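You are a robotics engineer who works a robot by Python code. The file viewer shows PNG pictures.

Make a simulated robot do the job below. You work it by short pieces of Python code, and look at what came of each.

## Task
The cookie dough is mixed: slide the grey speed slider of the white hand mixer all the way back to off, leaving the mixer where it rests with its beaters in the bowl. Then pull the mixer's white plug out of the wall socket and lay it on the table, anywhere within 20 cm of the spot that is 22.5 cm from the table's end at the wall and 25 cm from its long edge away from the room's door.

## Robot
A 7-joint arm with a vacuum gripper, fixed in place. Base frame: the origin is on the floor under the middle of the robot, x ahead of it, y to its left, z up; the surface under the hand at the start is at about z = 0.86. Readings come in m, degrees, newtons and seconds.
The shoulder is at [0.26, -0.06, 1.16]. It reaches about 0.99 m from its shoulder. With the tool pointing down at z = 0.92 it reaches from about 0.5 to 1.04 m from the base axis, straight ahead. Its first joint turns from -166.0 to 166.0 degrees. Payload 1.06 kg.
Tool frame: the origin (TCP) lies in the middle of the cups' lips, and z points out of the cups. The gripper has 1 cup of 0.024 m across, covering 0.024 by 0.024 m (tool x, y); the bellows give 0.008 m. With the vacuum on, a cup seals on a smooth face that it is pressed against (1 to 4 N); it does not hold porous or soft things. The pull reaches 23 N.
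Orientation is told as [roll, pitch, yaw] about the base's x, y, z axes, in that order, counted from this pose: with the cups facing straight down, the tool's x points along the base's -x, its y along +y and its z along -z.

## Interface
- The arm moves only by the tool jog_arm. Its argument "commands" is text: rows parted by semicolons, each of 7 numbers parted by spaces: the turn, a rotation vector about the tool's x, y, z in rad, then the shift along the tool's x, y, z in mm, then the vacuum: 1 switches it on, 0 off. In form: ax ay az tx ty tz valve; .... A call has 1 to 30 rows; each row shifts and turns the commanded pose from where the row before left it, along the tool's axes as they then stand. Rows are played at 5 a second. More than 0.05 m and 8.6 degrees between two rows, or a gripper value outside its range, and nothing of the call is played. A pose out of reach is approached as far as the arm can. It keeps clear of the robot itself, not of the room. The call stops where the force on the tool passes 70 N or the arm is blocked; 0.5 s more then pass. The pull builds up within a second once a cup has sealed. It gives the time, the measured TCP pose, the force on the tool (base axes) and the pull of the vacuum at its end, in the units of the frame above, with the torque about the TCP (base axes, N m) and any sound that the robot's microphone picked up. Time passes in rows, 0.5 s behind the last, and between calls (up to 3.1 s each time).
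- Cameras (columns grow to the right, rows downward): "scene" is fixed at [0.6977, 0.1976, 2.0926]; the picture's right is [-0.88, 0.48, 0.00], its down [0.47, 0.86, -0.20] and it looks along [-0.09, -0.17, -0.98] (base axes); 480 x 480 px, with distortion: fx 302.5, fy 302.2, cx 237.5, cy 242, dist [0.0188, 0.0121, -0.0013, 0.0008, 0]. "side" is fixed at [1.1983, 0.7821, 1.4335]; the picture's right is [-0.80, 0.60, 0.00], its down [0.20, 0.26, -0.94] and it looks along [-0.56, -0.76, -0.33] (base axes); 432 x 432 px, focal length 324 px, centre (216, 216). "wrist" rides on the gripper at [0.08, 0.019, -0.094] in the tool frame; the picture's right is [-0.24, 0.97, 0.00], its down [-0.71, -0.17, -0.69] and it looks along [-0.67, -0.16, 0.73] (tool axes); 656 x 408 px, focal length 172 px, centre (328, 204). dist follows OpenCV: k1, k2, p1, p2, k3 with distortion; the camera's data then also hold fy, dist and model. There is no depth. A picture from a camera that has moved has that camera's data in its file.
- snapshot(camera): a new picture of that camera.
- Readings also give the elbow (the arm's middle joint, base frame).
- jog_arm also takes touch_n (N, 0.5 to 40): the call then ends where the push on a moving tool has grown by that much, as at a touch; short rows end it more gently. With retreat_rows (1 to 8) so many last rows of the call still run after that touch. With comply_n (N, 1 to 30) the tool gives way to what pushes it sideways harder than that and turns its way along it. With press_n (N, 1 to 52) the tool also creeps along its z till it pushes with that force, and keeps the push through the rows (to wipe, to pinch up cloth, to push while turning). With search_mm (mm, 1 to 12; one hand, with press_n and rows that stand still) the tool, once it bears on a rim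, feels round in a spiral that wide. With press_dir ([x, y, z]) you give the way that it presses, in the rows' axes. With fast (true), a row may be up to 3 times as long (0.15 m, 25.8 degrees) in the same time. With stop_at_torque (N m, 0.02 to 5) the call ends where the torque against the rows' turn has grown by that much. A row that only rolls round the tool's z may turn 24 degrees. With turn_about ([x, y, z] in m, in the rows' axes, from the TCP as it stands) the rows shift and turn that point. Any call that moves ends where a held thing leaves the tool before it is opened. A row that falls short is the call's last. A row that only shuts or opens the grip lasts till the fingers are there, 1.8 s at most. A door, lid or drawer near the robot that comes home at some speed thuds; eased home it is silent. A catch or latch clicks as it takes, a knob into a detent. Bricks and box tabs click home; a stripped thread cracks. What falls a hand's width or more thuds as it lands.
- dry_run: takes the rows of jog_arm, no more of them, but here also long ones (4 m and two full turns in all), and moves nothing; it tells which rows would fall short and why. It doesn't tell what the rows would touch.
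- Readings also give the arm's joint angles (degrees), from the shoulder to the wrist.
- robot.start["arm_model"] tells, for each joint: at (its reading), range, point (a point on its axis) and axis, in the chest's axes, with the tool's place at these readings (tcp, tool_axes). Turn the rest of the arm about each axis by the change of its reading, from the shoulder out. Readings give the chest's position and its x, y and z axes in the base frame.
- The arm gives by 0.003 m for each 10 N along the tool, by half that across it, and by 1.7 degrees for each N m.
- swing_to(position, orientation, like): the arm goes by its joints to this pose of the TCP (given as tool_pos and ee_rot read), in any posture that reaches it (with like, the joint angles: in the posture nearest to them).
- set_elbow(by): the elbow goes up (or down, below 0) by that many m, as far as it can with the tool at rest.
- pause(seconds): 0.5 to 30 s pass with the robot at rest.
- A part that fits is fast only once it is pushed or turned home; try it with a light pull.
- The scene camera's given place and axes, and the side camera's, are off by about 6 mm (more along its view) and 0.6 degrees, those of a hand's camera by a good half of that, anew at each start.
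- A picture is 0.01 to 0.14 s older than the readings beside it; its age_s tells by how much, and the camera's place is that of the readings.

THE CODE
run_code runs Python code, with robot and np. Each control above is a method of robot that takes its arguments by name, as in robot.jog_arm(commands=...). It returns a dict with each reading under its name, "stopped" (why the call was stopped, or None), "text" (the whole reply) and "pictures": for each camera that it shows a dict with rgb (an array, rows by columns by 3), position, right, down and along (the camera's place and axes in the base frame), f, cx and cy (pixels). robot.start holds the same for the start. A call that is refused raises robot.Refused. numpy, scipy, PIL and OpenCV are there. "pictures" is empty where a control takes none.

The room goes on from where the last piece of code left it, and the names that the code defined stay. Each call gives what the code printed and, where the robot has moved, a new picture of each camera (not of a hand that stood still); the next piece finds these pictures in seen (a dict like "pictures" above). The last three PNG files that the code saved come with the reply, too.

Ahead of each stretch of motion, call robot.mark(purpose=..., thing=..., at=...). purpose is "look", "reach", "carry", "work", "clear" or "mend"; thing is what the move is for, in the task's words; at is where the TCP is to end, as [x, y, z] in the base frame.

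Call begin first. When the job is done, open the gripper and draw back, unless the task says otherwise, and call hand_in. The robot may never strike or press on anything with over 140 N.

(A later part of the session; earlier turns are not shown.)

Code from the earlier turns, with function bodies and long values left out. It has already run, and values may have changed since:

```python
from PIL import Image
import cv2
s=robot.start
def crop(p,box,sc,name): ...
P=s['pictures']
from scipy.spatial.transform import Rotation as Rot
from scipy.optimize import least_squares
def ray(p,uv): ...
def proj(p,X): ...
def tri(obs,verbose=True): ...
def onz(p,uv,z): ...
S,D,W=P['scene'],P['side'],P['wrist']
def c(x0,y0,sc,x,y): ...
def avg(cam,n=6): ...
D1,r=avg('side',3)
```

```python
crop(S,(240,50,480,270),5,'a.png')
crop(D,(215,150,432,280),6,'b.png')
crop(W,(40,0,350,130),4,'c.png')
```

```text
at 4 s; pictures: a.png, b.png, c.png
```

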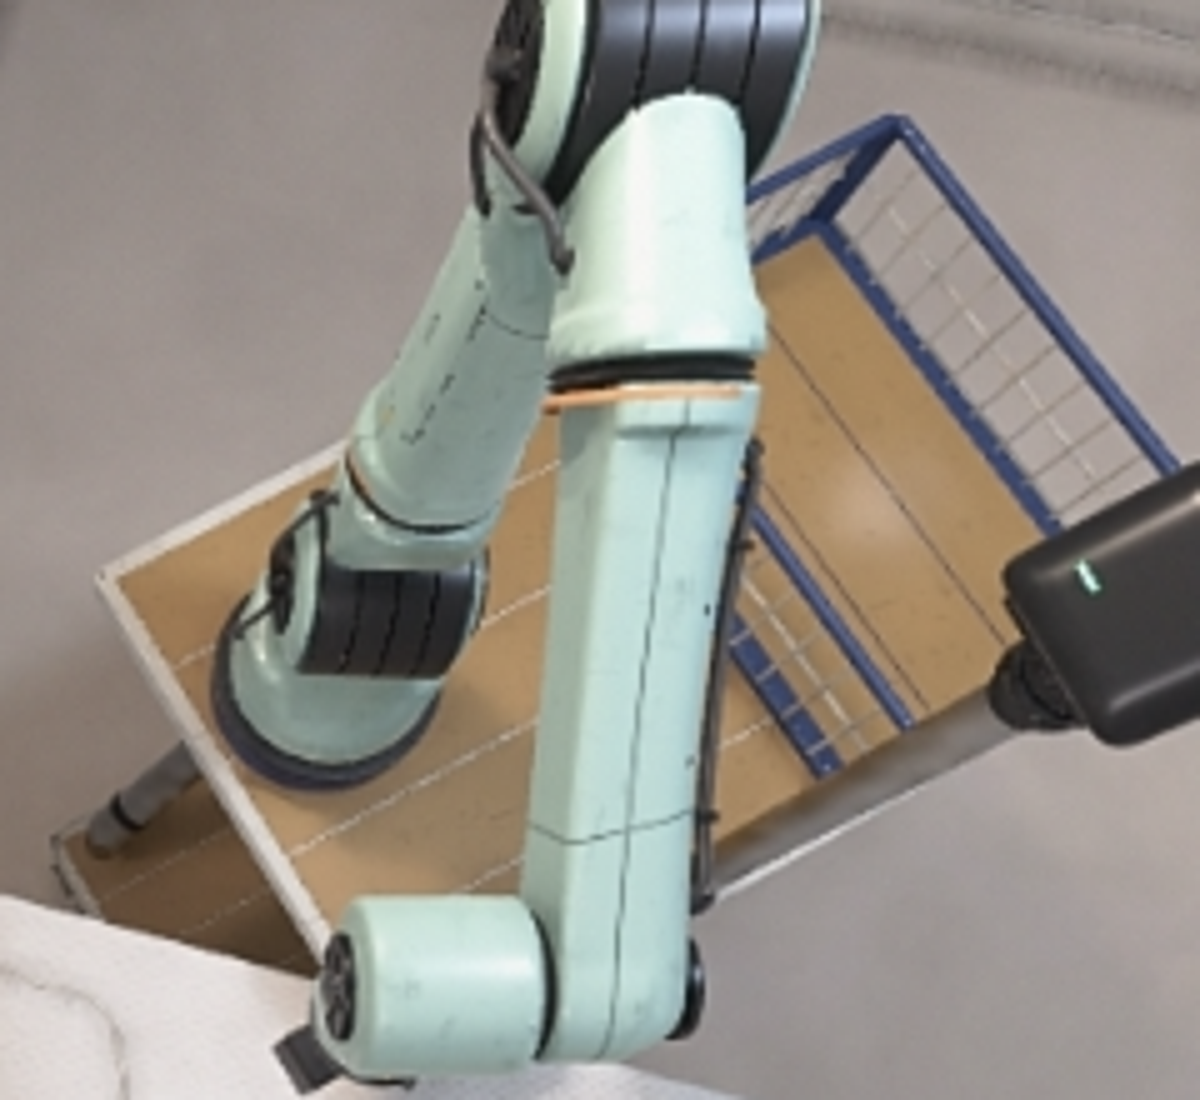

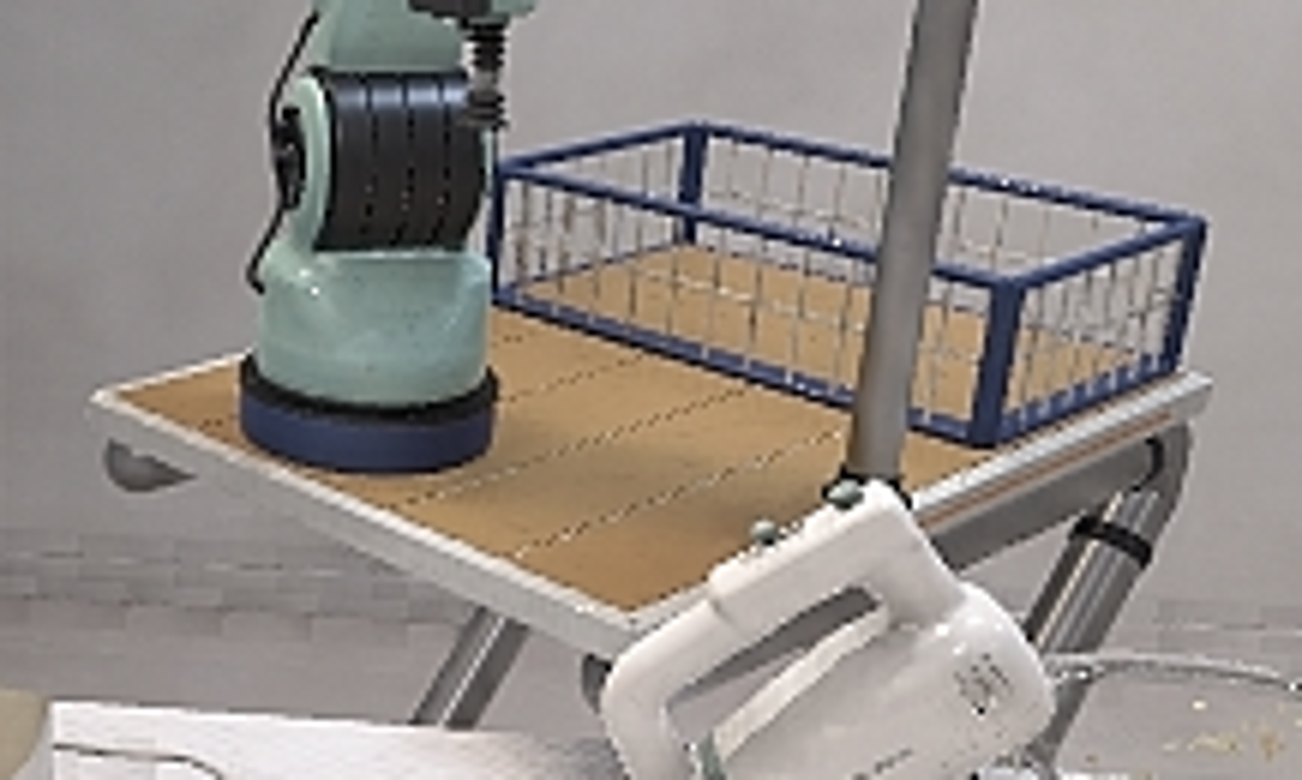

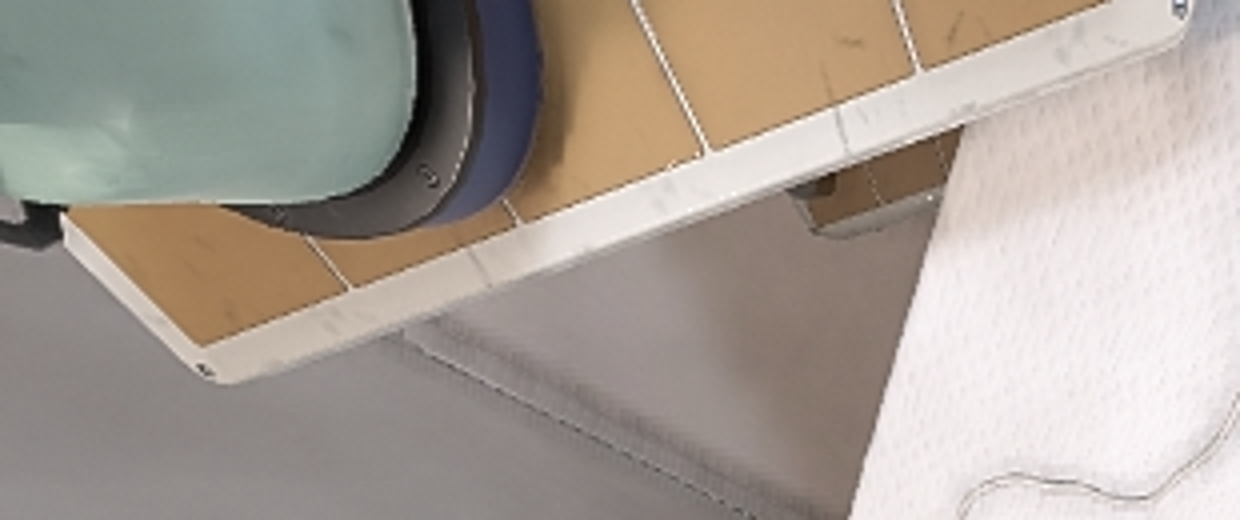

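```python
views={'S':('scene',S),'D':('side',D),'W0':('wrist',W)}
a=lambda x,y:c(170,290,6,x,y); b=lambda x,y:c(160,250,5,x,y); w=lambda x,y:c(360,50,5,x,y)
a2=lambda x,y:c(240,50,5,x,y); b2=lambda x,y:c(215,150,6,x,y); w2=lambda x,y:c(40,0,4,x,y)
F={
'slider':{'S':c(290,270,12,492,284),'D':c(305,220,10,372,187),'W0':c(360,0,8,628,222)},
'eject':{'S':c(290,270,12,633,335),'D':c(305,220,10,507,124)},
'plugtop':{'S':c(70,220,14,385,420),'D':c(25,205,14,478,375),'W0':c(240,255,14,410,478)},
'pl1':{'S':c(70,220,14,288,210),'D':c(25,205,14,462,185),'W0':c(240,255,14,212,578)},
'pl2':{'S':c(70,220,14,172,530),'D':c(25,205,14,218,320)},
'cap':{'S':a(459,215),'D':b(463,265),'W0':w(119,684)},
'd1':{'S':a(359,381),'D':b(375,582),'W0':w(190,711)},
'd2':{'S':a(452,407),'D':b(516,595),'W0':w(263,650)},
'd3':{'S':a(441,453),'D':b(516,643),'W0':w(287,664)},
'd4':{'S':a(347,425),'D':b(371,628),'W0':w(214,726)},
'neck':{'S':a(682,539),'D':b(908,730),'W0':w(528,465)},
'send':{'S':a(1001,690),'W0':w(1053,93)},
'tc':{'S':np.array([136,200.5]),'W0':np.array([224,229.5])},
'cart1':{'S':a2(116,581),'D':b2(115,394),'W0':w2(203,346)},
'cart3':{'S':a2(289,857),'D':b2(399,507),'W0':w2(708,153)},
'cart4':{'D':b2(505,557),'W0':w2(920,72)},
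'cart2':{'S':a2(172,669),'W0':w2(351,289)},
'bask':{'S':a2(897,121),'D':b2(694,125)},
'ck1':{'S':np.array([252,655])/2,'D':np.array([171,1059])/3},
'ck2':{'S':np.array([308,671])/2,'D':np.array([310,1076])/3},
'ck3':{'S':a(75,327),'D':np.array([457,1092])/3},
'ck4':{'S':np.array([230,718])/2,'D':np.array([62,1191])/3},
'ck5':{'S':np.array([287,735])/2,'D':np.array([223,1213])/3},
'ck6':{'S':np.array([346,753])/2,'D':np.array([394,1237])/3,'W0':np.array([777,466])/2},
}
def corr(p,e):
    q=dict(p); Rc=np.array([p['right'],p['down'],p['along']]).T
    R2=Rc@Rot.from_rotvec(e[3:]).as_matrix()
    q['position']=np.array(p['position'])+Rc@e[:3]; q['right'],q['down'],q['along']=R2.T
    return q
known=[('W0',np.array(s['tool_pos']),np.array([331.3,200.0]),1.0),('D',np.array(s['tool_pos']),c(265,70,9,280,905),0.7)]
cams=['scene','side','wrist']
sig={}
def BA():
    global E,X
    names=list(F)
    X0=[tri([(views[v][1],uv) for v,uv in F[n].items()],False) for n in names]
    def res(x):
        e={k:x[6*i:6*i+6] for i,k in enumerate(cams)}
        V={v:corr(p,e[k]) for v,(k,p) in views.items()}
        r=[]
        for k in cams:
            m=0.6 if k=='wrist' else 1
            r+=list(e[k]/(m*np.array([.005,.005,.008,.008,.008,.008])))
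        for i,n in enumerate(names):
            for v,uv in F[n].items(): r+=list((proj(V[v],x[18+3*i:21+3*i])-uv)/sig.get(n,0.5))
        for v,Xk,uv,sg in known: r+=list((proj(V[v],Xk)-uv)/sg)
        return np.array(r)
    o=least_squares(res,np.r_[np.zeros(18),np.ravel(X0)],loss='soft_l1',x_scale=0.01)
    E={k:o.x[6*i:6*i+6] for i,k in enumerate(cams)}
    X={n:o.x[18+3*i:21+3*i] for i,n in enumerate(names)}
    for k in cams: print(k,E[k][:3]*1000,np.degrees(E[k][3:]))
    for n in names: print(n,X[n],{v:tuple(np.round(proj(V(v),X[n])-uv,1).tolist()) for v,uv in F[n].items()})
    for v,Xk,uv,sg in known: print(v,proj(V(v),Xk)-uv)
def V(v): return corr(views[v][1],E[views[v][0]])
BA()
```

```text
scene [ 0.8098  1.4734 -5.2983] [-0.0485 -0.0989  0.1793]
side [0.7007 0.7496 2.1185] [-0.2516  0.12   -0.4902]
wrist [-2.4894 -2.4407  5.0655] [ 0.0049 -0.0416 -0.012 ]
slider [0.4143 0.3266 1.0731] {'S': (0.3, 0.3), 'D': (0.2, -0.1), 'W0': (-0.2, 0.0)}
eject [0.3953 0.3519 1.0957] {'S': (-0.1, -0.1), 'D': (0.1, -0.0)}
plugtop [ 1.0379 -0.1872  1.0701] {'S': (-0.3, -0.0), 'D': (0.2, 0.1), 'W0': (0.1, 0.0)}
pl1 [ 1.0279 -0.2352  1.096 ] {'S': (0.1, -0.0), 'D': (-0.1, -0.0), 'W0': (0.0, -0.0)}
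pl2 [ 1.0842 -0.1769  1.0963] {'S': (-0.3, 0.0), 'D': (0.2, 0.1)}
cap [0.7126 0.2893 0.9621] {'S': (0.1, -0.1), 'D': (-0.1, 0.0), 'W0': (0.0, 0.0)}
d1 [0.8199 0.3545 0.8767] {'S': (0.0, -0.0), 'D': (0.1, 0.0), 'W0': (-0.1, 0.1)}
d2 [0.7758 0.3977 0.8784] {'S': (0.1, 0.3), 'D': (-0.0, -0.1), 'W0': (-0.2, -0.1)}
d3 [0.7938 0.416  0.8772] {'S': (0.1, -0.5), 'D': (-0.1, 0.1), 'W0': (0.2, 0.2)}
d4 [0.8382 0.3729 0.8767] {'S': (0.1, -0.4), 'D': (-0.1, 0.1), 'W0': (0.4, 0.1)}
neck [0.688  0.5359 0.8674] {'S': (-0.3, -0.1), 'D': (0.2, -0.0), 'W0': (-0.1, 0.0)}
send [0.5589 0.7038 0.8703] {'S': (-0.0, -0.0), 'W0': (0.0, -0.0)}
tc [ 0.8766 -0.3849  0.8574] {'S': (-0.0, 0.2), 'W0': (-0.1, -0.0)}
cart1 [ 0.353  -0.2162  0.9709] {'S': (0.5, -0.0), 'D': (-0.2, 0.1), 'W0': (-0.0, 0.1)}
cart3 [0.3527 0.0461 0.9749] {'S': (0.0, 0.3), 'D': (-1.5, -0.1), 'W0': (0.0, -0.1)}
cart4 [0.3524 0.1336 0.9733] {'D': (-0.2, -0.0), 'W0': (0.1, -0.1)}
cart2 [ 0.3526 -0.1314  0.9709] {'S': (0.0, -0.0), 'W0': (0.0, 0.0)}
bask [-0.2946 -0.2069  1.0916] {'S': (-0.1, -0.1), 'D': (0.2, -0.0)}
ck1 [1.128  0.0751 0.8738] {'S': (0.1, -0.0), 'D': (-0.1, -0.0)}
ck2 [1.0464 0.1547 0.8723] {'S': (0.1, 0.0), 'D': (-0.0, -0.0)}
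ck3 [0.9641 0.2379 0.8748] {'S': (0.1, 0.0), 'D': (-0.0, -0.0)}
ck4 [1.2131 0.1603 0.8733] {'S': (0.1, -0.0), 'D': (-0.0, -0.0)}
ck5 [1.1316 0.2405 0.8732] {'S': (-0.0, -0.0), 'D': (0.0, 0.0)}
ck6 [1.0493 0.323  0.874 ] {'S': (-0.5, 0.1), 'D': (0.1, -0.1), 'W0': (-0.0, -0.3)}
W0 [-0.081  -0.1536]
D [-0.1017  0.1146]
at 4 s; pictures: none, as the robot has not moved
```

```python
def onpl(p,uv,X0,n):
    o,d=ray(p,uv); return o+d*((X0-o)@n)/(d@n)
def unit(v): v=np.array(v,float); return v/np.linalg.norm(v)
Sv,Dv,Wv=V('S'),V('D'),V('W0')
print('cord exit');ce=tri([(Sv,c(290,270,12,180,247)),(Dv,c(305,220,10,155,640)),(Wv,c(360,0,8,118,545))])
fw=X['eject']-X['slider']; print(fw,np.degrees(np.arctan2(fw[1],fw[0])))
fw=X['eject']-ce; print(fw,np.degrees(np.arctan2(fw[1],fw[0])))
fw[2]=0; fw=unit(fw); lat=np.cross([0,0,1],fw)
for n,uv in dict(heel=(275,868),knobtop=(365,166),knobL=(350,187),knobR=(396,185),knobbot=(380,208),ejL=(478,133),ejR=(537,115),ejT=(505,100),deck0=(285,255),deck1=(560,102),handleback=(105,470),nose=(855,470),rim=(700,590),belly0=(330,850),belly1=(800,540),heeltop=(150,720)).items():
    q=onpl(Dv,c(305,220,10,*uv),X['slider'],lat)-X['slider']; print(n,np.round([q@fw*1000,q[2]*1000],1))
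# table frame
O=np.array([*X['tc'][:2],0]); nw=unit([-0.715,0.699,0]); tw=np.array([nw[1],-nw[0],0])
T=lambda p:np.array([(p-O)@nw,(p-O)@tw,p[2]])
for n,uv in dict(c1=(272,401),c2=(144,741),e1=(960,590),e2=(810,958),e3=(600,490)).items(): print(n,T(onz(Sv,np.array(uv)/2,0.858)))
for n in ['plugtop','pl1','pl2','cap','slider']: print(n,T(X[n]))
crop(S,(70,190,250,350),6,'a.png')
crop(D,(20,205,240,360),5,'b.png')
```

```text
cord exit
[0.4503 0.2899 0.9228] [array([1.3, 0.4]), array([-3.2, -0.1]), array([ 1.7, -1.9])]
[-0.019   0.0253  0.0227] 126.89822667344058
[-0.055   0.0619  0.1729] 131.59518337097148
heel [   1.1 -224.1]
knobtop [-3.2  5.7]
knobL [-6.3 -1. ]
knobR [5.6 0.8]
knobbot [ 2.4 -6.5]
ejL [24.7 18.3]
ejR [39.1 24.9]
ejT [30.3 28.6]
deck0 [-20.9 -23.3]
deck1 [44.4 29.3]
handleback [-62.1 -96.5]
nose [136.8 -72.9]
rim [ 103.4 -115.3]
belly0 [  15.8 -215.5]
belly1 [126.6 -96.2]
heeltop [ -40.4 -178.1]
c1 [ 0.0002 -0.0005  0.858 ]
c2 [-0.0077  0.7107  0.858 ]
e1 [1.4504 0.0088 0.858 ]
e2 [1.2671 0.7248 0.858 ]
e3 [0.7221 0.0007 0.858 ]
plugtop [0.0228 0.2541 1.0701]
pl1 [-0.0036  0.2128  1.096 ]
pl2 [-0.0031  0.2938  1.0963]
cap [0.5885 0.3675 0.9621]
slider [0.8279 0.1856 1.0731]
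at 4 s; pictures: a.png, b.png
```

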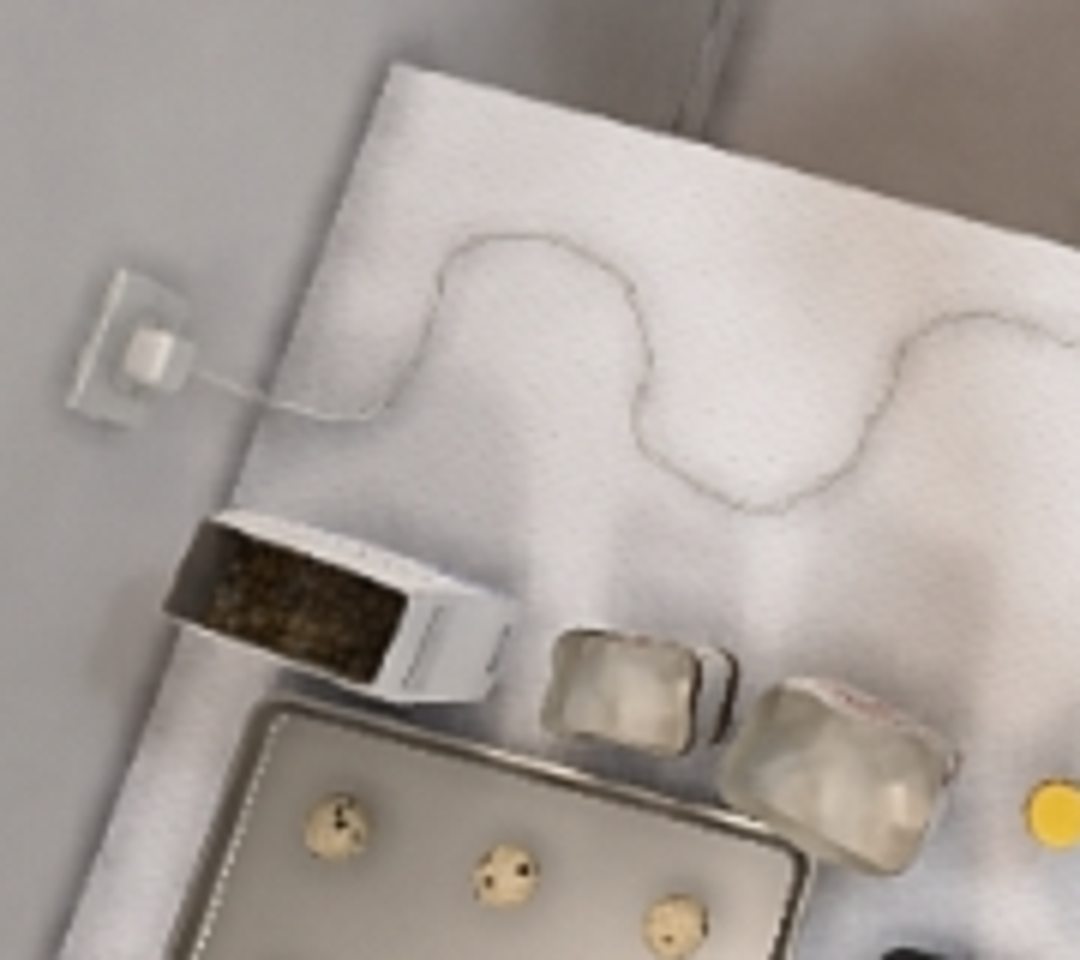

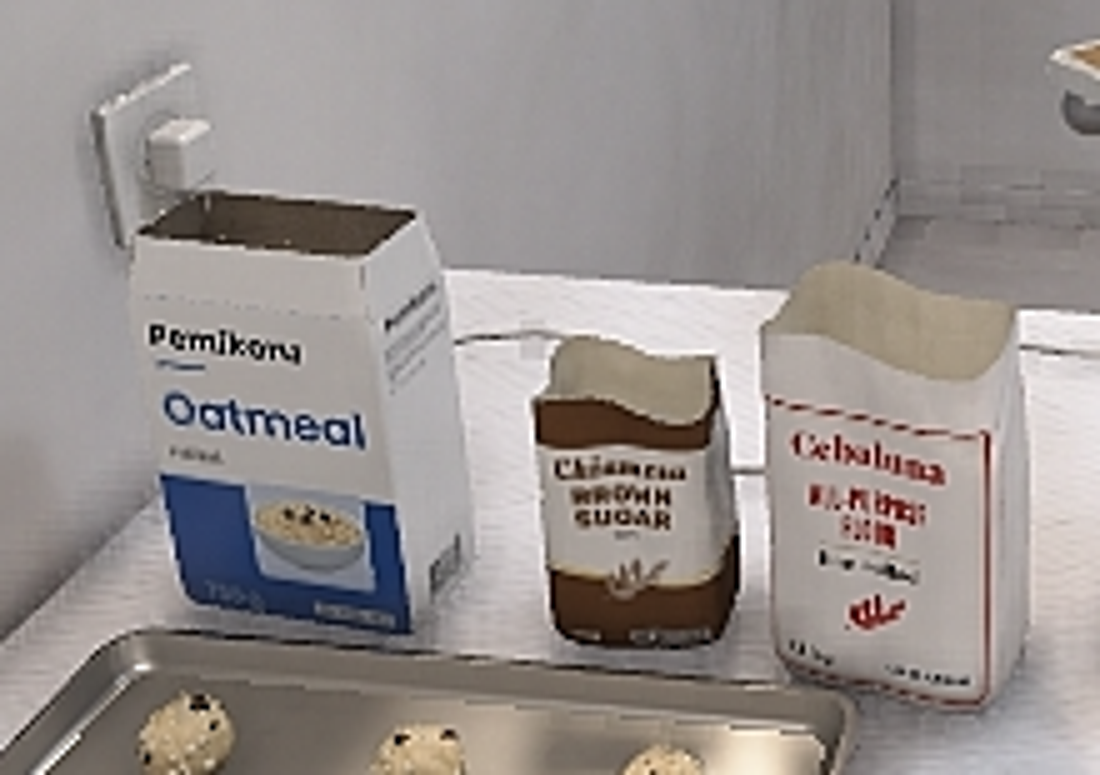

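```python
R0=np.diag([-1.,1,-1])
def Rof(rpy): return Rot.from_euler('xyz',rpy,degrees=True).as_matrix()@R0
def rpyof(R): return Rot.from_matrix(R@R0.T).as_euler('xyz',degrees=True)
def rows_from(poses,valve):
    out=[]
    for (p0,Ra),(p1,Rb) in zip(poses[:-1],poses[1:]):
        av=Rot.from_matrix(Ra.T@Rb).as_rotvec(); t=Ra.T@(p1-p0)*1000
        out.append('%.5f %.5f %.5f %.3f %.3f %.3f %d'%(*av,*t,valve))
    return '; '.join(out)
def ease(n):
    t=np.linspace(0,1,n+1); return 0.25*t+0.75*(3*t**2-2*t**3)
def line(p0,Ra,p1,Rb,n,ctrl=None,smooth=True):
    rv=Rot.from_matrix(Ra.T@Rb).as_rotvec(); out=[]
    for u in (ease(n) if smooth else np.linspace(0,1,n+1)):
        pts=[np.array(q,float) for q in [p0]+(ctrl or [])+[p1]]
        while len(pts)>1: pts=[(1-u)*x+u*y for x,y in zip(pts[:-1],pts[1:])]
        out.append((pts[0],Ra@Rot.from_rotvec(rv*u).as_matrix()))
    return out
AM=s['arm_model']; CP=np.array(s['chest position']); CA=np.array(s['chest axes']).T
def fk(q):
    R=np.eye(3);t=np.zeros(3);pts=[];axs=[]
    for i in range(7):
        p=np.array(AM['point'][i]);ax=unit(AM['axis'][i])
        pts.append(CP+CA@(R@p+t));axs.append(CA@R@ax)
        Ri=Rot.from_rotvec(ax*np.radians(q[i]-AM['at'][i])).as_matrix()
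        t=R@(p-Ri@p)+t;R=R@Ri
    return CP+CA@(R@np.array(AM['tcp'])+t),CA@R@np.array(AM['tool_axes']).T,pts,axs
print(fk(s['joint angles'])[0])
print('mast head');tri([(Sv,a2(1088,576)),(Dv,np.array([1089,214])/3)])
a3=lambda x,y:c(70,190,6,x,y); b3=lambda x,y:c(20,205,5,x,y)
for n,(u,v) in dict(o1=((207,518),(200,190)),o2=((408,595),(419,211)),o3=((374,686),(365,257)),o4=((163,607),(135,236))).items(): print(n,T(tri([(Sv,a3(*u)),(Dv,b3(*v))])))
print('box base',T(onz(Sv,a3(520,602),.858)))
print('sugar',T(tri([(Sv,a3(698,655)),(Dv,b3(718,356))])))
print('flour',T(tri([(Sv,a3(945,770)),(Dv,b3(1018,308))])))
pc=np.array(s['tool_pos']);Rc=Rof([0,0,0])
Rs=Rof([0,0,56]); pre=X['slider']-0.006*fw+np.array([0,0,0.045])
poses=line(pc,Rc,pre,Rs,11,ctrl=[pre+[0,0,0.09]])
cmd=rows_from(poses,0);print(pre,cmd)
r=robot.dry_run(commands=cmd);print(r)
```

```text
[0.4733 0.1931 1.2499]
mast head
[0.1822 0.1756 1.5217] [array([0.3, 0.1]), array([-0.2,  0.1])]
[ 1.0543 -0.0923  1.0733] [array([-0.8,  0.1]), array([0.9, 0.2])]
o1 [0.0775 0.3334 1.0733]
[0.9717 0.002  1.0749] [array([-0.1,  0. ]), array([0.1, 0. ])]
o2 [0.2024 0.3431 1.0749]
[1.0097 0.0377 1.0743] [array([-0.2,  0. ]), array([0.3, 0.1])]
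o3 [0.2002 0.3952 1.0743]
[ 1.0942 -0.0583  1.0716] [array([-0.1,  0. ]), array([0.1, 0. ])]
o4 [0.0727 0.3857 1.0716]
box base [0.2062 0.3378 0.858 ]
[0.8565 0.1022 0.9982] [array([-0.2, -0. ]), array([0.2, 0. ])]
sugar [0.3548 0.3343 0.9982]
[0.7569 0.2296 1.0509] [array([-0.4, -0.1]), array([0.5, 0. ])]
flour [0.5151 0.3557 1.0509]
[0.4182 0.3221 1.1181] 0.00000 0.00000 -0.03929 4.487 10.227 3.361 0; 0.00000 0.00000 -0.06903 6.766 17.232 6.291 0; 0.00000 0.00000 -0.09216 6.762 21.472 9.164 0; 0.00000 0.00000 -0.10868 4.926 22.782 11.930 0; 0.00000 0.00000 -0.11859 2.231 21.318 14.406 0; 0.00000 0.00000 -0.12190 -0.253 17.679 16.316 0; 0.00000 0.00000 -0.11859 -1.761 12.849 17.342 0; 0.00000 0.00000 -0.10868 -2.072 7.954 17.164 0; 0.00000 0.00000 -0.09216 -1.502 3.947 15.507 0; 0.00000 0.00000 -0.06903 -0.665 1.358 12.188 0; 0.00000 0.00000 -0.03929 -0.115 0.198 7.156 0
{'stopped': None, 'text': 'every row is in reach', 'every row is in reach': '', 'pictures': {}}
at 7 s; pictures: scene, wrist, side
```

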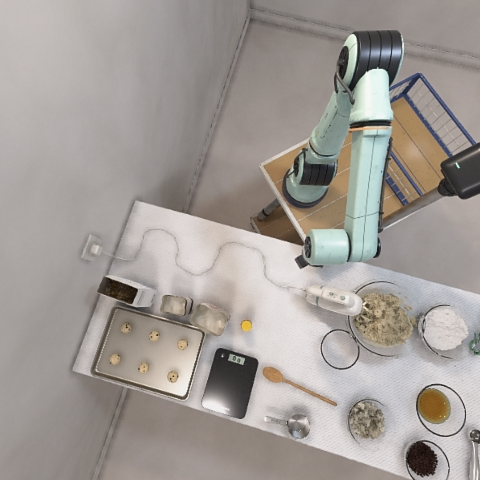

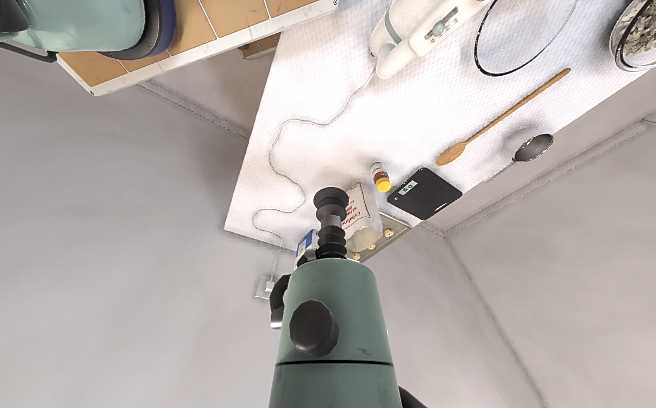

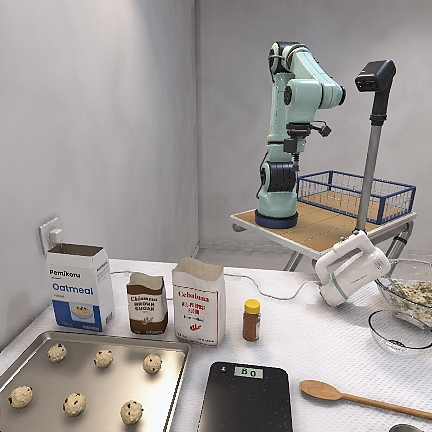

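```python
robot.mark(purpose='reach',thing='grey speed slider of the hand mixer',at=[float(x) for x in pre])
r=robot.jog_arm(commands=cmd);print(r['text'])
pc,Rc=pre.copy(),Rs.copy()
def grab(tag):
    out={}
    for cam,k in (('wrist','W'),('side','D'),('scene','S')):
        p=robot.snapshot(camera=cam)['pictures'][cam]; views[k+tag]=(cam,p); out[k]=p
    return out
g=grab('1')
crop(g['W'],(260,110,400,230),8,'a.png')
crop(g['D'],(305,190,405,315),8,'b.png')
```

```text
time_s: 10.5
tool_pos: [0.4184, 0.3218, 1.1196]
ee_rot: [0.1, 0.2, 55.9]
force: [-0.2, -0.1, -0.5]
torque: [-0.02, 0.02, 0.0]
pull: 0.1
joint angles: [-65.0, 12.0, 13.5, 124.8, -3.8, 43.7, 24.9]
elbow: [0.303, 0.056, 1.5561]
joints allow a turn about the tool's z of: [160.0, -260.0]
chest position: [0.2605, 0.0015, 1.1603]
chest axes: [[1.0, 0.0, -0.0008], [0.0, 1.0, -0.0003], [0.0008, 0.0003, 1.0]]
at 11 s; pictures: scene, wrist, side, a.png, b.png
```

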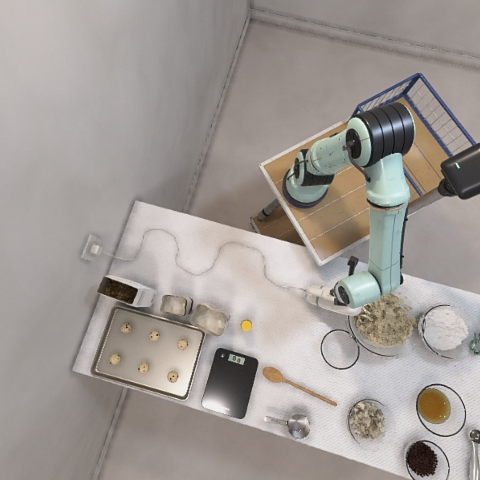

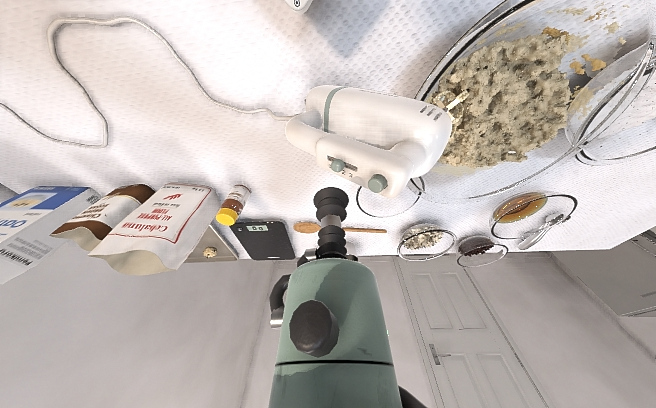

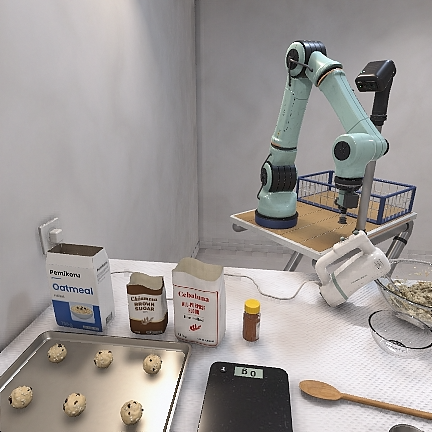

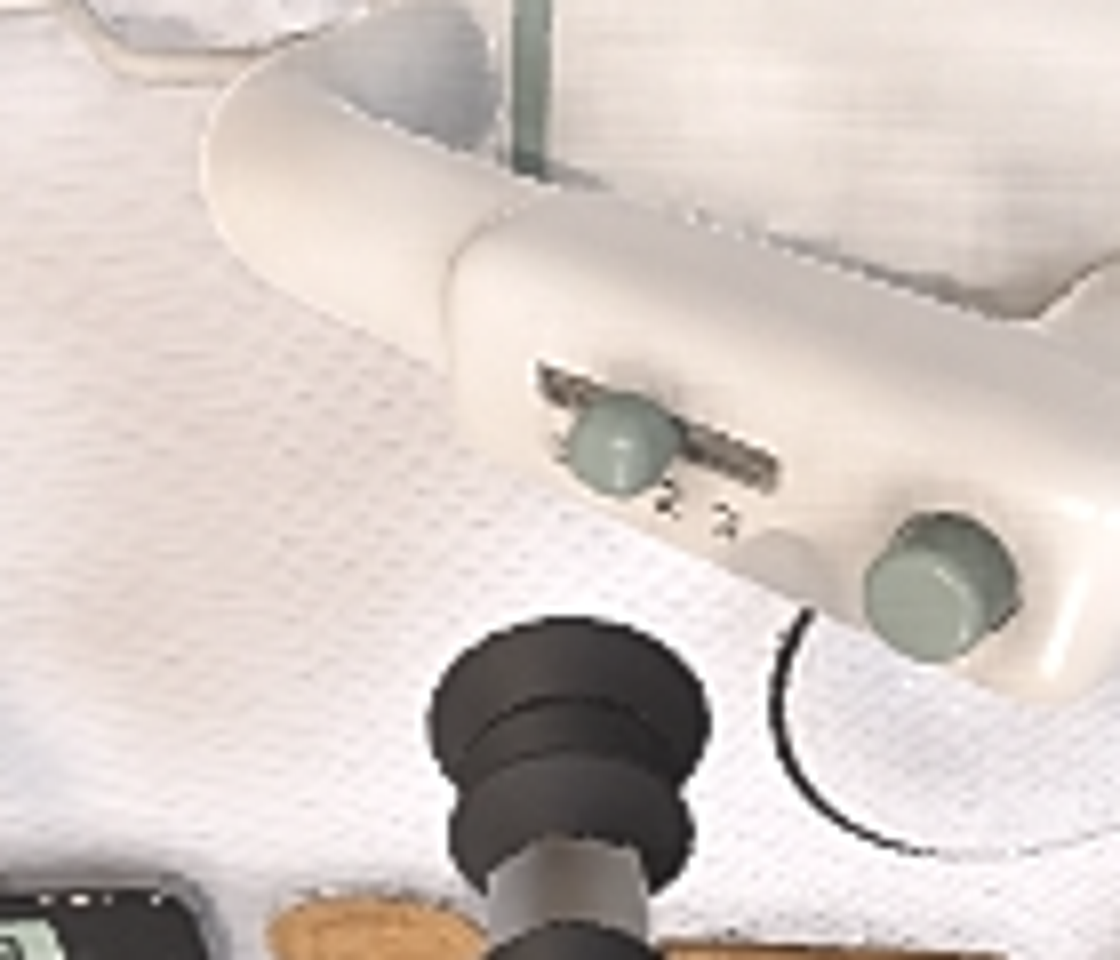

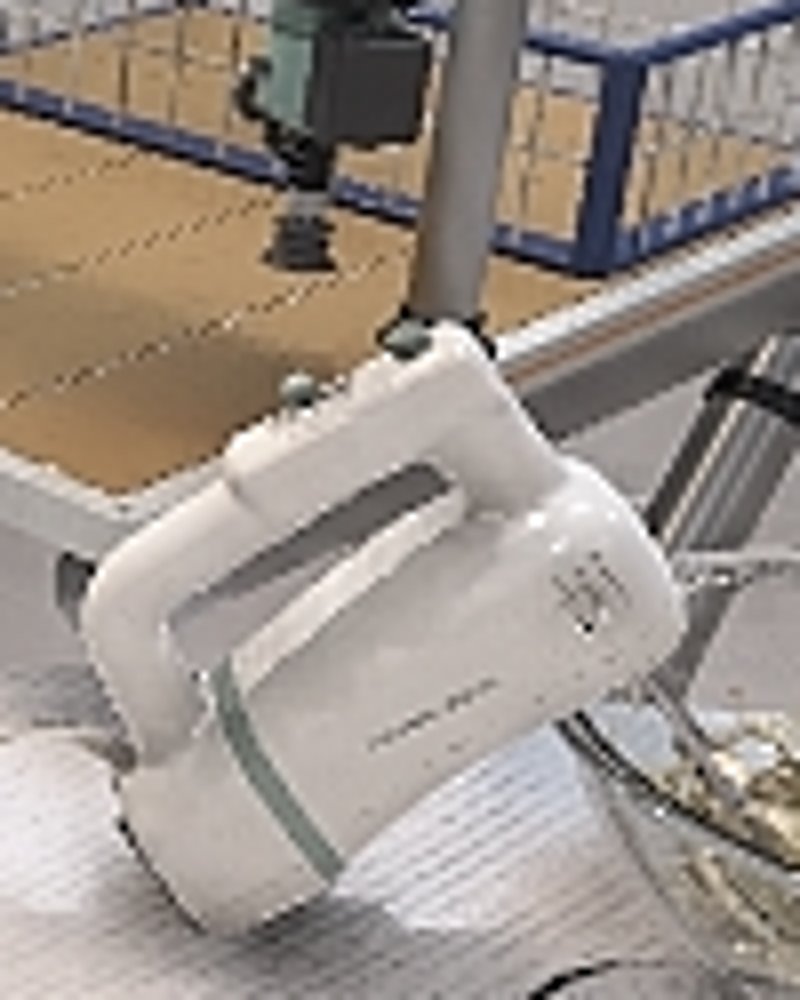

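```python
r1=r
print(g['W']['position'], np.array(r['tool_pos'])+Rof(r['ee_rot'])@np.array([.08,.019,-.094]), fk(r['joint angles'])[0])
w1=lambda x,y:c(260,110,8,x,y); w0=lambda x,y:c(360,0,8,x,y)
F['slider']['W1']=w1(622,444)
F['eject']['W1']=w1(940,588); sig['eject']=1.0
F['slot0']={'W0':w0(521,305),'W1':w1(539,380)}
F['slot1']={'W0':w0(779,62),'W1':w1(778,477)}
known.append(('D',np.array(r['tool_pos']),c(305,190,8,299,264),0.5))
crop(g['W'],(190,175,400,275),6,'a.png')
crop(g['W'],(315,145,395,200),14,'b.png')
BA()
d=X['slot1']-X['slot0'];print(d,np.linalg.norm(d),np.degrees(np.arctan2(d[1],d[0])),np.degrees(np.arcsin(unit(d)[2])))
```

```text
[0.3586 0.2662 1.2138] [0.3581 0.2664 1.2139] [0.4161 0.3236 1.1207]
scene [ 1.0543  2.2851 -4.1798] [-0.0056 -0.1494  0.1406]
side [1.2818 1.4515 2.9451] [-0.1875  0.0613 -0.443 ]
wrist [-2.4852 -2.2576  5.9306] [-0.0462 -0.0699 -0.1374]
slider [0.4148 0.3257 1.0727] {'S': (0.3, 0.3), 'D': (0.1, -0.0), 'W0': (-0.2, -0.0), 'W1': (-0.0, 0.1)}
eject [0.396  0.3509 1.0955] {'S': (-0.2, -0.1), 'D': (-0.0, 0.0), 'W1': (0.1, 0.0)}
plugtop [ 1.0381 -0.1866  1.0711] {'S': (-0.3, -0.0), 'D': (0.2, 0.1), 'W0': (0.0, 0.0)}
pl1 [ 1.0281 -0.2344  1.0971] {'S': (0.1, 0.0), 'D': (-0.1, -0.0), 'W0': (-0.0, -0.0)}
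pl2 [ 1.0843 -0.1764  1.0972] {'S': (-0.4, 0.0), 'D': (0.3, 0.1)}
cap [0.7128 0.2887 0.9623] {'S': (0.1, -0.1), 'D': (-0.1, 0.0), 'W0': (0.1, 0.0)}
d1 [0.82   0.3537 0.8769] {'S': (0.0, -0.0), 'D': (0.1, 0.0), 'W0': (-0.1, 0.1)}
d2 [0.7759 0.3968 0.8785] {'S': (0.1, 0.3), 'D': (-0.0, -0.1), 'W0': (-0.2, -0.1)}
d3 [0.7938 0.4151 0.8772] {'S': (0.1, -0.5), 'D': (-0.1, 0.1), 'W0': (0.3, 0.2)}
d4 [0.8382 0.3721 0.8768] {'S': (0.1, -0.5), 'D': (-0.1, 0.1), 'W0': (0.4, 0.1)}
neck [0.6881 0.5347 0.8672] {'S': (-0.3, -0.1), 'D': (0.1, -0.0), 'W0': (0.0, 0.0)}
send [0.5592 0.7028 0.869 ] {'S': (-0.1, -0.0), 'W0': (0.0, -0.0)}
tc [ 0.8771 -0.3841  0.8594] {'S': (-0.0, 0.2), 'W0': (-0.1, -0.0)}
cart1 [ 0.3545 -0.2161  0.9721] {'S': (0.5, 0.0), 'D': (-0.2, 0.1), 'W0': (-0.0, 0.1)}
cart3 [0.3539 0.0455 0.9756] {'S': (0.0, 0.3), 'D': (-1.6, -0.1), 'W0': (0.0, -0.1)}
cart4 [0.3535 0.1328 0.9738] {'D': (-0.3, -0.1), 'W0': (0.1, -0.1)}
cart2 [ 0.354  -0.1315  0.9719] {'S': (0.0, -0.0), 'W0': (0.0, 0.0)}
bask [-0.2922 -0.2072  1.0923] {'S': (-0.1, -0.0), 'D': (0.2, -0.0)}
ck1 [1.1279 0.075  0.8747] {'S': (0.1, -0.0), 'D': (-0.1, -0.0)}
ck2 [1.0464 0.1544 0.8731] {'S': (0.1, 0.0), 'D': (-0.0, -0.0)}
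ck3 [0.9641 0.2375 0.8754] {'S': (0.1, 0.0), 'D': (-0.0, -0.0)}
ck4 [1.2128 0.1602 0.874 ] {'S': (0.1, -0.0), 'D': (-0.0, -0.0)}
ck5 [1.1314 0.2402 0.8738] {'S': (-0.0, -0.0), 'D': (0.0, 0.0)}
ck6 [1.0491 0.3225 0.8744] {'S': (-0.5, 0.1), 'D': (0.1, -0.0), 'W0': (-0.0, -0.2)}
slot0 [0.4212 0.3191 1.0575] {'W0': (-0.1, -0.0), 'W1': (0.0, 0.0)}
slot1 [0.404  0.3388 1.0784] {'W0': (-0.2, -0.0), 'W1': (0.1, 0.1)}
W0 [ 0.0307 -0.5982]
D [0.0693 0.117 ]
D [ 0.2821 -0.1925]
[-0.0173  0.0197  0.0209] 0.03349905326066558 131.26523944477563 38.6597782928171
at 11 s; pictures: a.png, b.png
```

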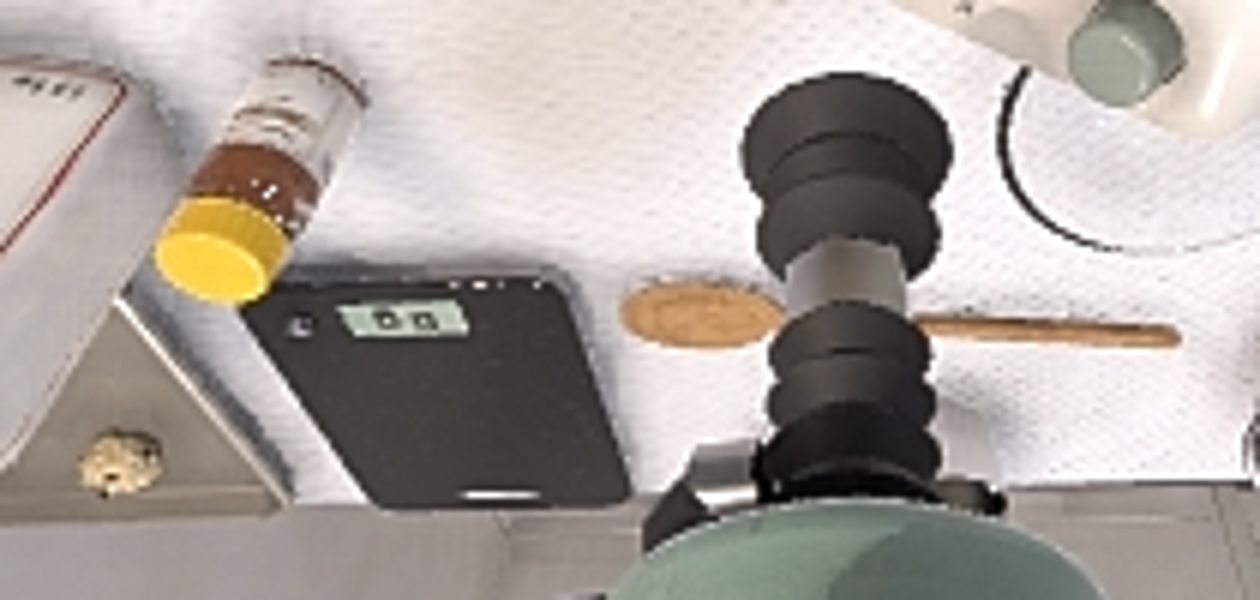

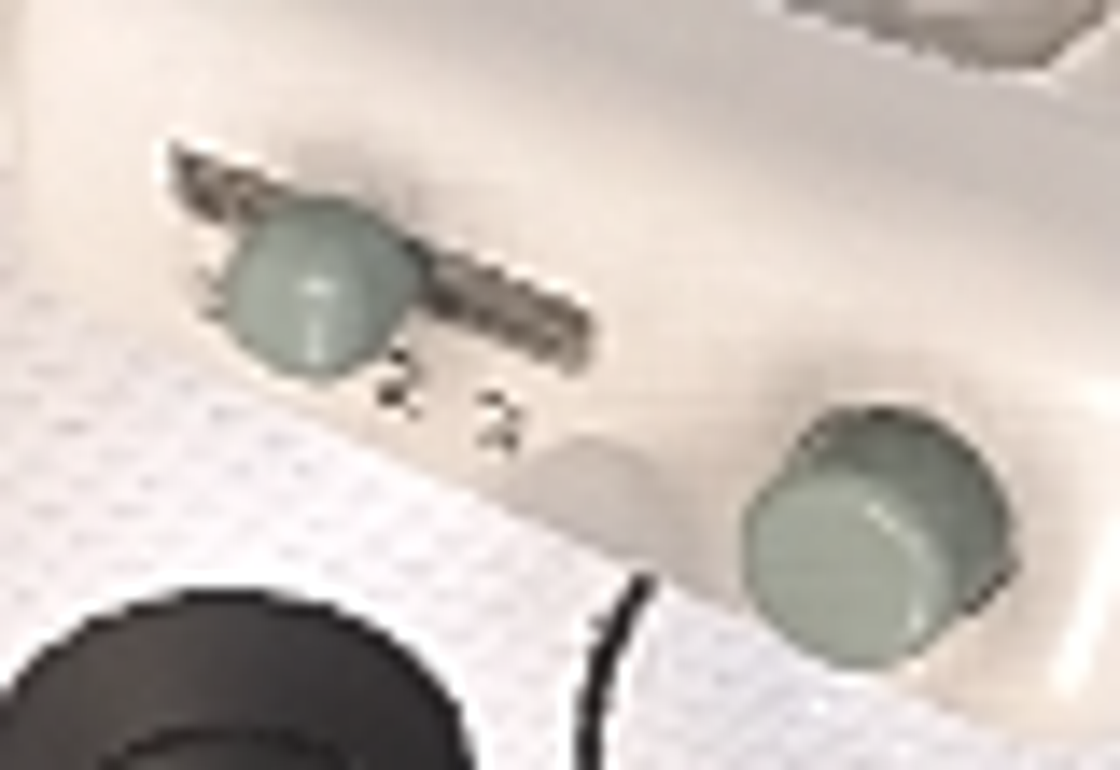

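```python
sd=unit(X['slot1']-X['slot0']); fw=unit([sd[0],sd[1],0]); lat=np.cross([0,0,1],fw); sn=np.cross(sd,lat)
M=lambda p:np.round(np.array([(p-X['slot0'])@sd,(p-X['slot0'])@lat,(p-X['slot0'])@sn])*1000,1)
w1b=lambda x,y:c(315,145,14,x,y)
for n,uv in dict(l0=(215,297),l2=(397,380),l3=(498,422),kbase=(425,275)).items(): print(n,M(onpl(V('W1'),w1b(*uv),X['slot0'],sn)))
for n,uv in dict(l0=(580,322),l1=(640,280),l2=(700,222),l3=(765,162),kb=(665,170)).items(): print(n,M(onpl(V('W0'),w0(*uv),X['slot0'],sn)))
print(M(X['slider']),M(X['eject']),M(tri([(V('W0'),F['slider']['W0']),(V('W1'),F['slider']['W1'])])))
from PIL import ImageDraw
def over(p,box,sc,name,curves):
    im=Image.fromarray(p['rgb']).crop(box); im=im.resize((im.width*sc,im.height*sc),Image.BICUBIC); d=ImageDraw.Draw(im)
    for pts,col in curves:
        q=[tuple((proj(p,x)-box[:2])*sc) for x in pts]; d.line(q,fill=col,width=1)
    im.save(name)
def circ(cn,u,v,r): return [cn+r*(np.cos(t)*u+np.sin(t)*v) for t in np.linspace(0,2*np.pi,40)]
k0=X['slot0']+0.0155*sd
cur=[(circ(k0+h*sn,sd,lat,0.005),'red') for h in (0,0.006,0.012)]+[([X['slot0'],X['slot1']],'blue')]
over(V('W1'),(315,145,395,200),14,'a.png',cur)
over(V('W0'),(410,0,475,55),14,'b.png',cur)
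over(V('D'),(325,222,370,257),24,'c.png',cur)
```

```text
l0 [ 3.9 -7.9  0. ]
l2 [19.4 -8.3 -0. ]
l3 [27.5 -8.1  0. ]
kbase [20.8  0.2  0. ]
l0 [ 4.2 -7.8  0. ]
l1 [11.9 -9.1  0. ]
l2 [20.1 -8.6 -0. ]
l3 [28.1 -8.4 -0. ]
kb [20.  -0.2 -0. ]
[0.415  0.326  1.0723] [array([-0.1,  0. ]), array([0.1, 0.1])]
[16.7  0.4  6.1] [55.4 -2.   4.3] [16.6  0.2  5.7]
at 11 s; pictures: a.png, b.png, c.png
```

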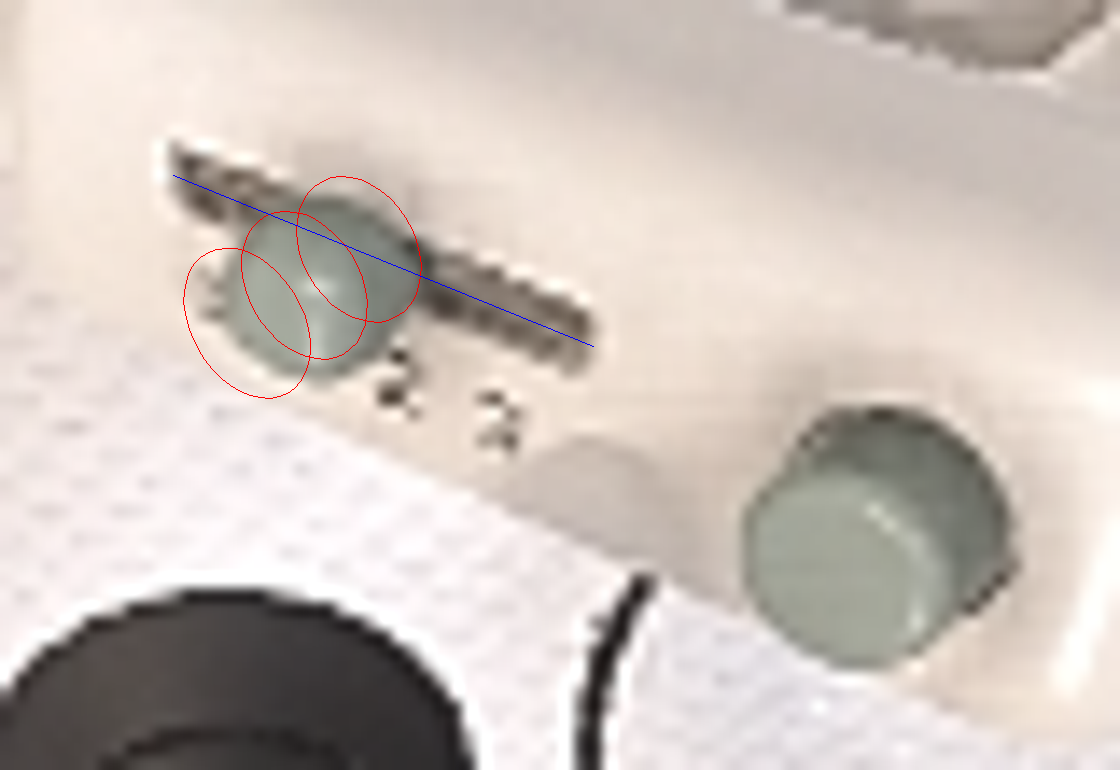

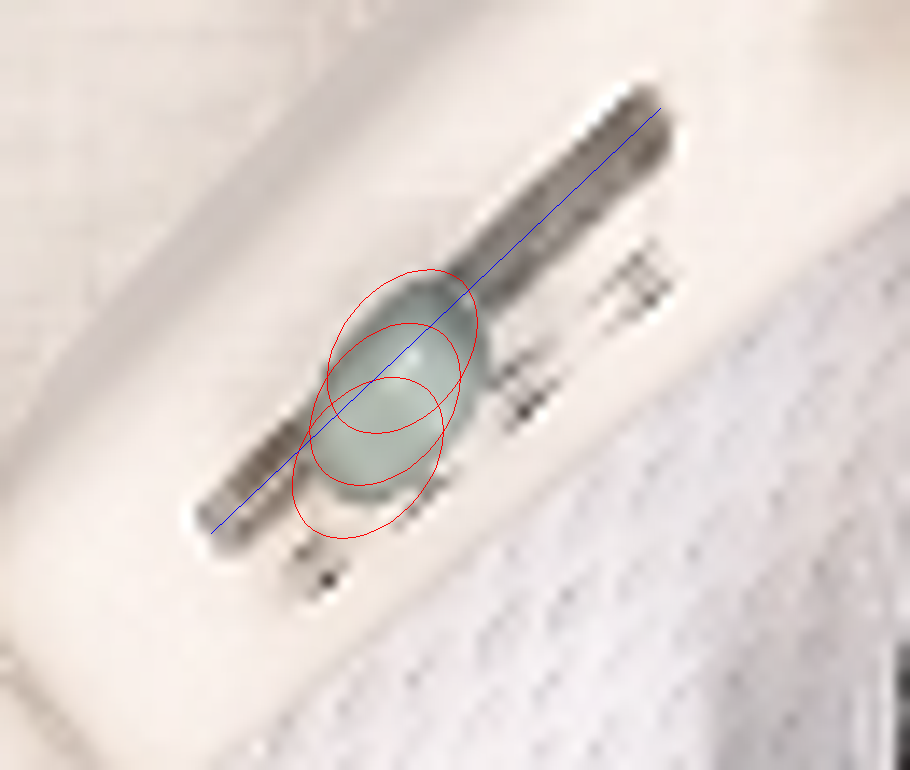

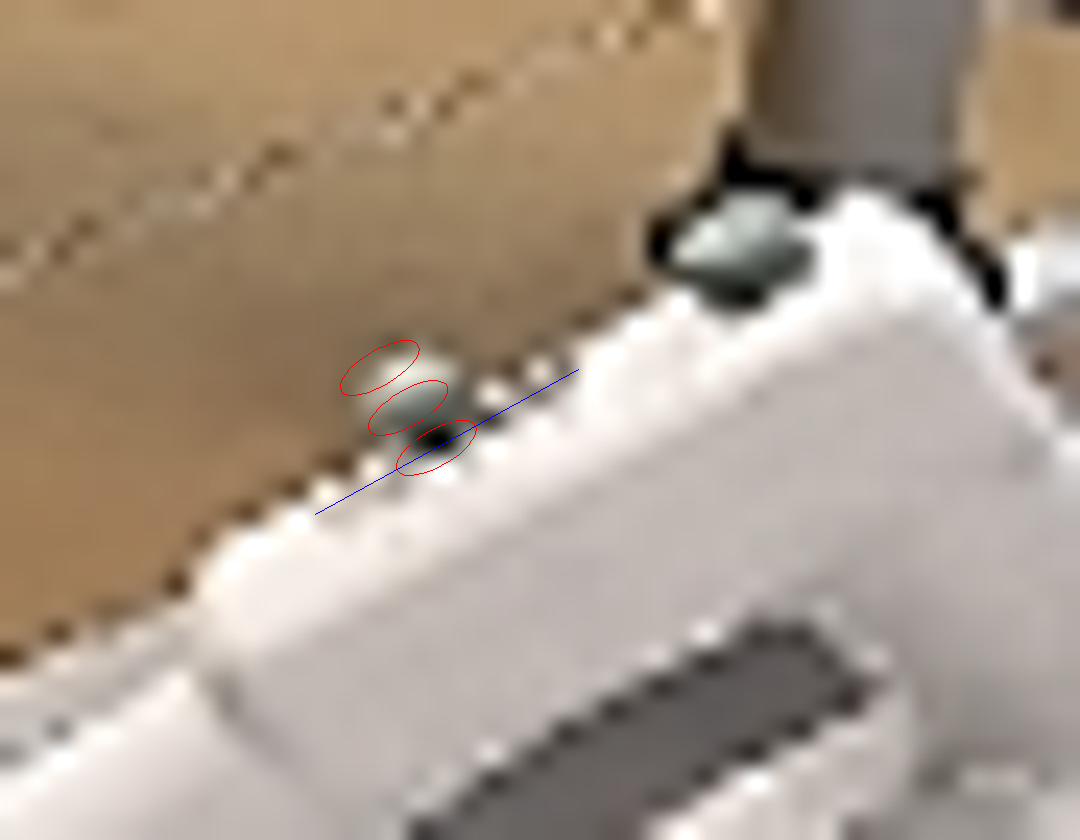

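```python
pc=np.array(r1['tool_pos'])
K=X['slider'].copy()
top=K-0.002*fw+[0,0,0.0062]
pts=[pc]
p1=top+[0,0,0.005]
for u in np.linspace(0,1,8)[1:]: pts.append(pc+(p1-pc)*u)
for i in range(1,7): pts.append(p1-[0,0,0.0016*i])
cmd=rows_from([(p,Rc) for p in pts],0)
robot.mark(purpose='reach',thing='grey speed slider of the hand mixer',at=[float(x) for x in top])
r=robot.jog_arm(commands=cmd,touch_n=2.5);print(r['text']);r2=r
print(top)
g=grab('2')
cur=[([X['slot0'],X['slot1']],'blue')]+[(circ(K,sd,lat,0.005),'red')]
over(V('W2'),(260,140,400,260),8,'a.png',cur)
over(V('D2'),(320,210,375,260),18,'b.png',cur)
```

```text
time_s: 14.4
tool_pos: [0.4141, 0.3254, 1.073]
ee_rot: [0.0, 0.2, 56.0]
force: [0.0, -0.1, 0.2]
torque: [0.04, -0.02, 0.03]
pull: 0.0
joint angles: [-66.3, 16.7, 13.0, 127.7, -6.0, 36.2, 27.6]
elbow: [0.3165, 0.0846, 1.5459]
joints allow a turn about the tool's z of: [170.0, -250.0]
chest position: [0.2606, 0.0016, 1.1603]
chest axes: [[1.0, 0.0, -0.0008], [0.0, 1.0, -0.0004], [0.0008, 0.0004, 1.0]]
[0.4162 0.3242 1.0789]
at 15 s; pictures: scene, wrist, side, a.png, b.png
```

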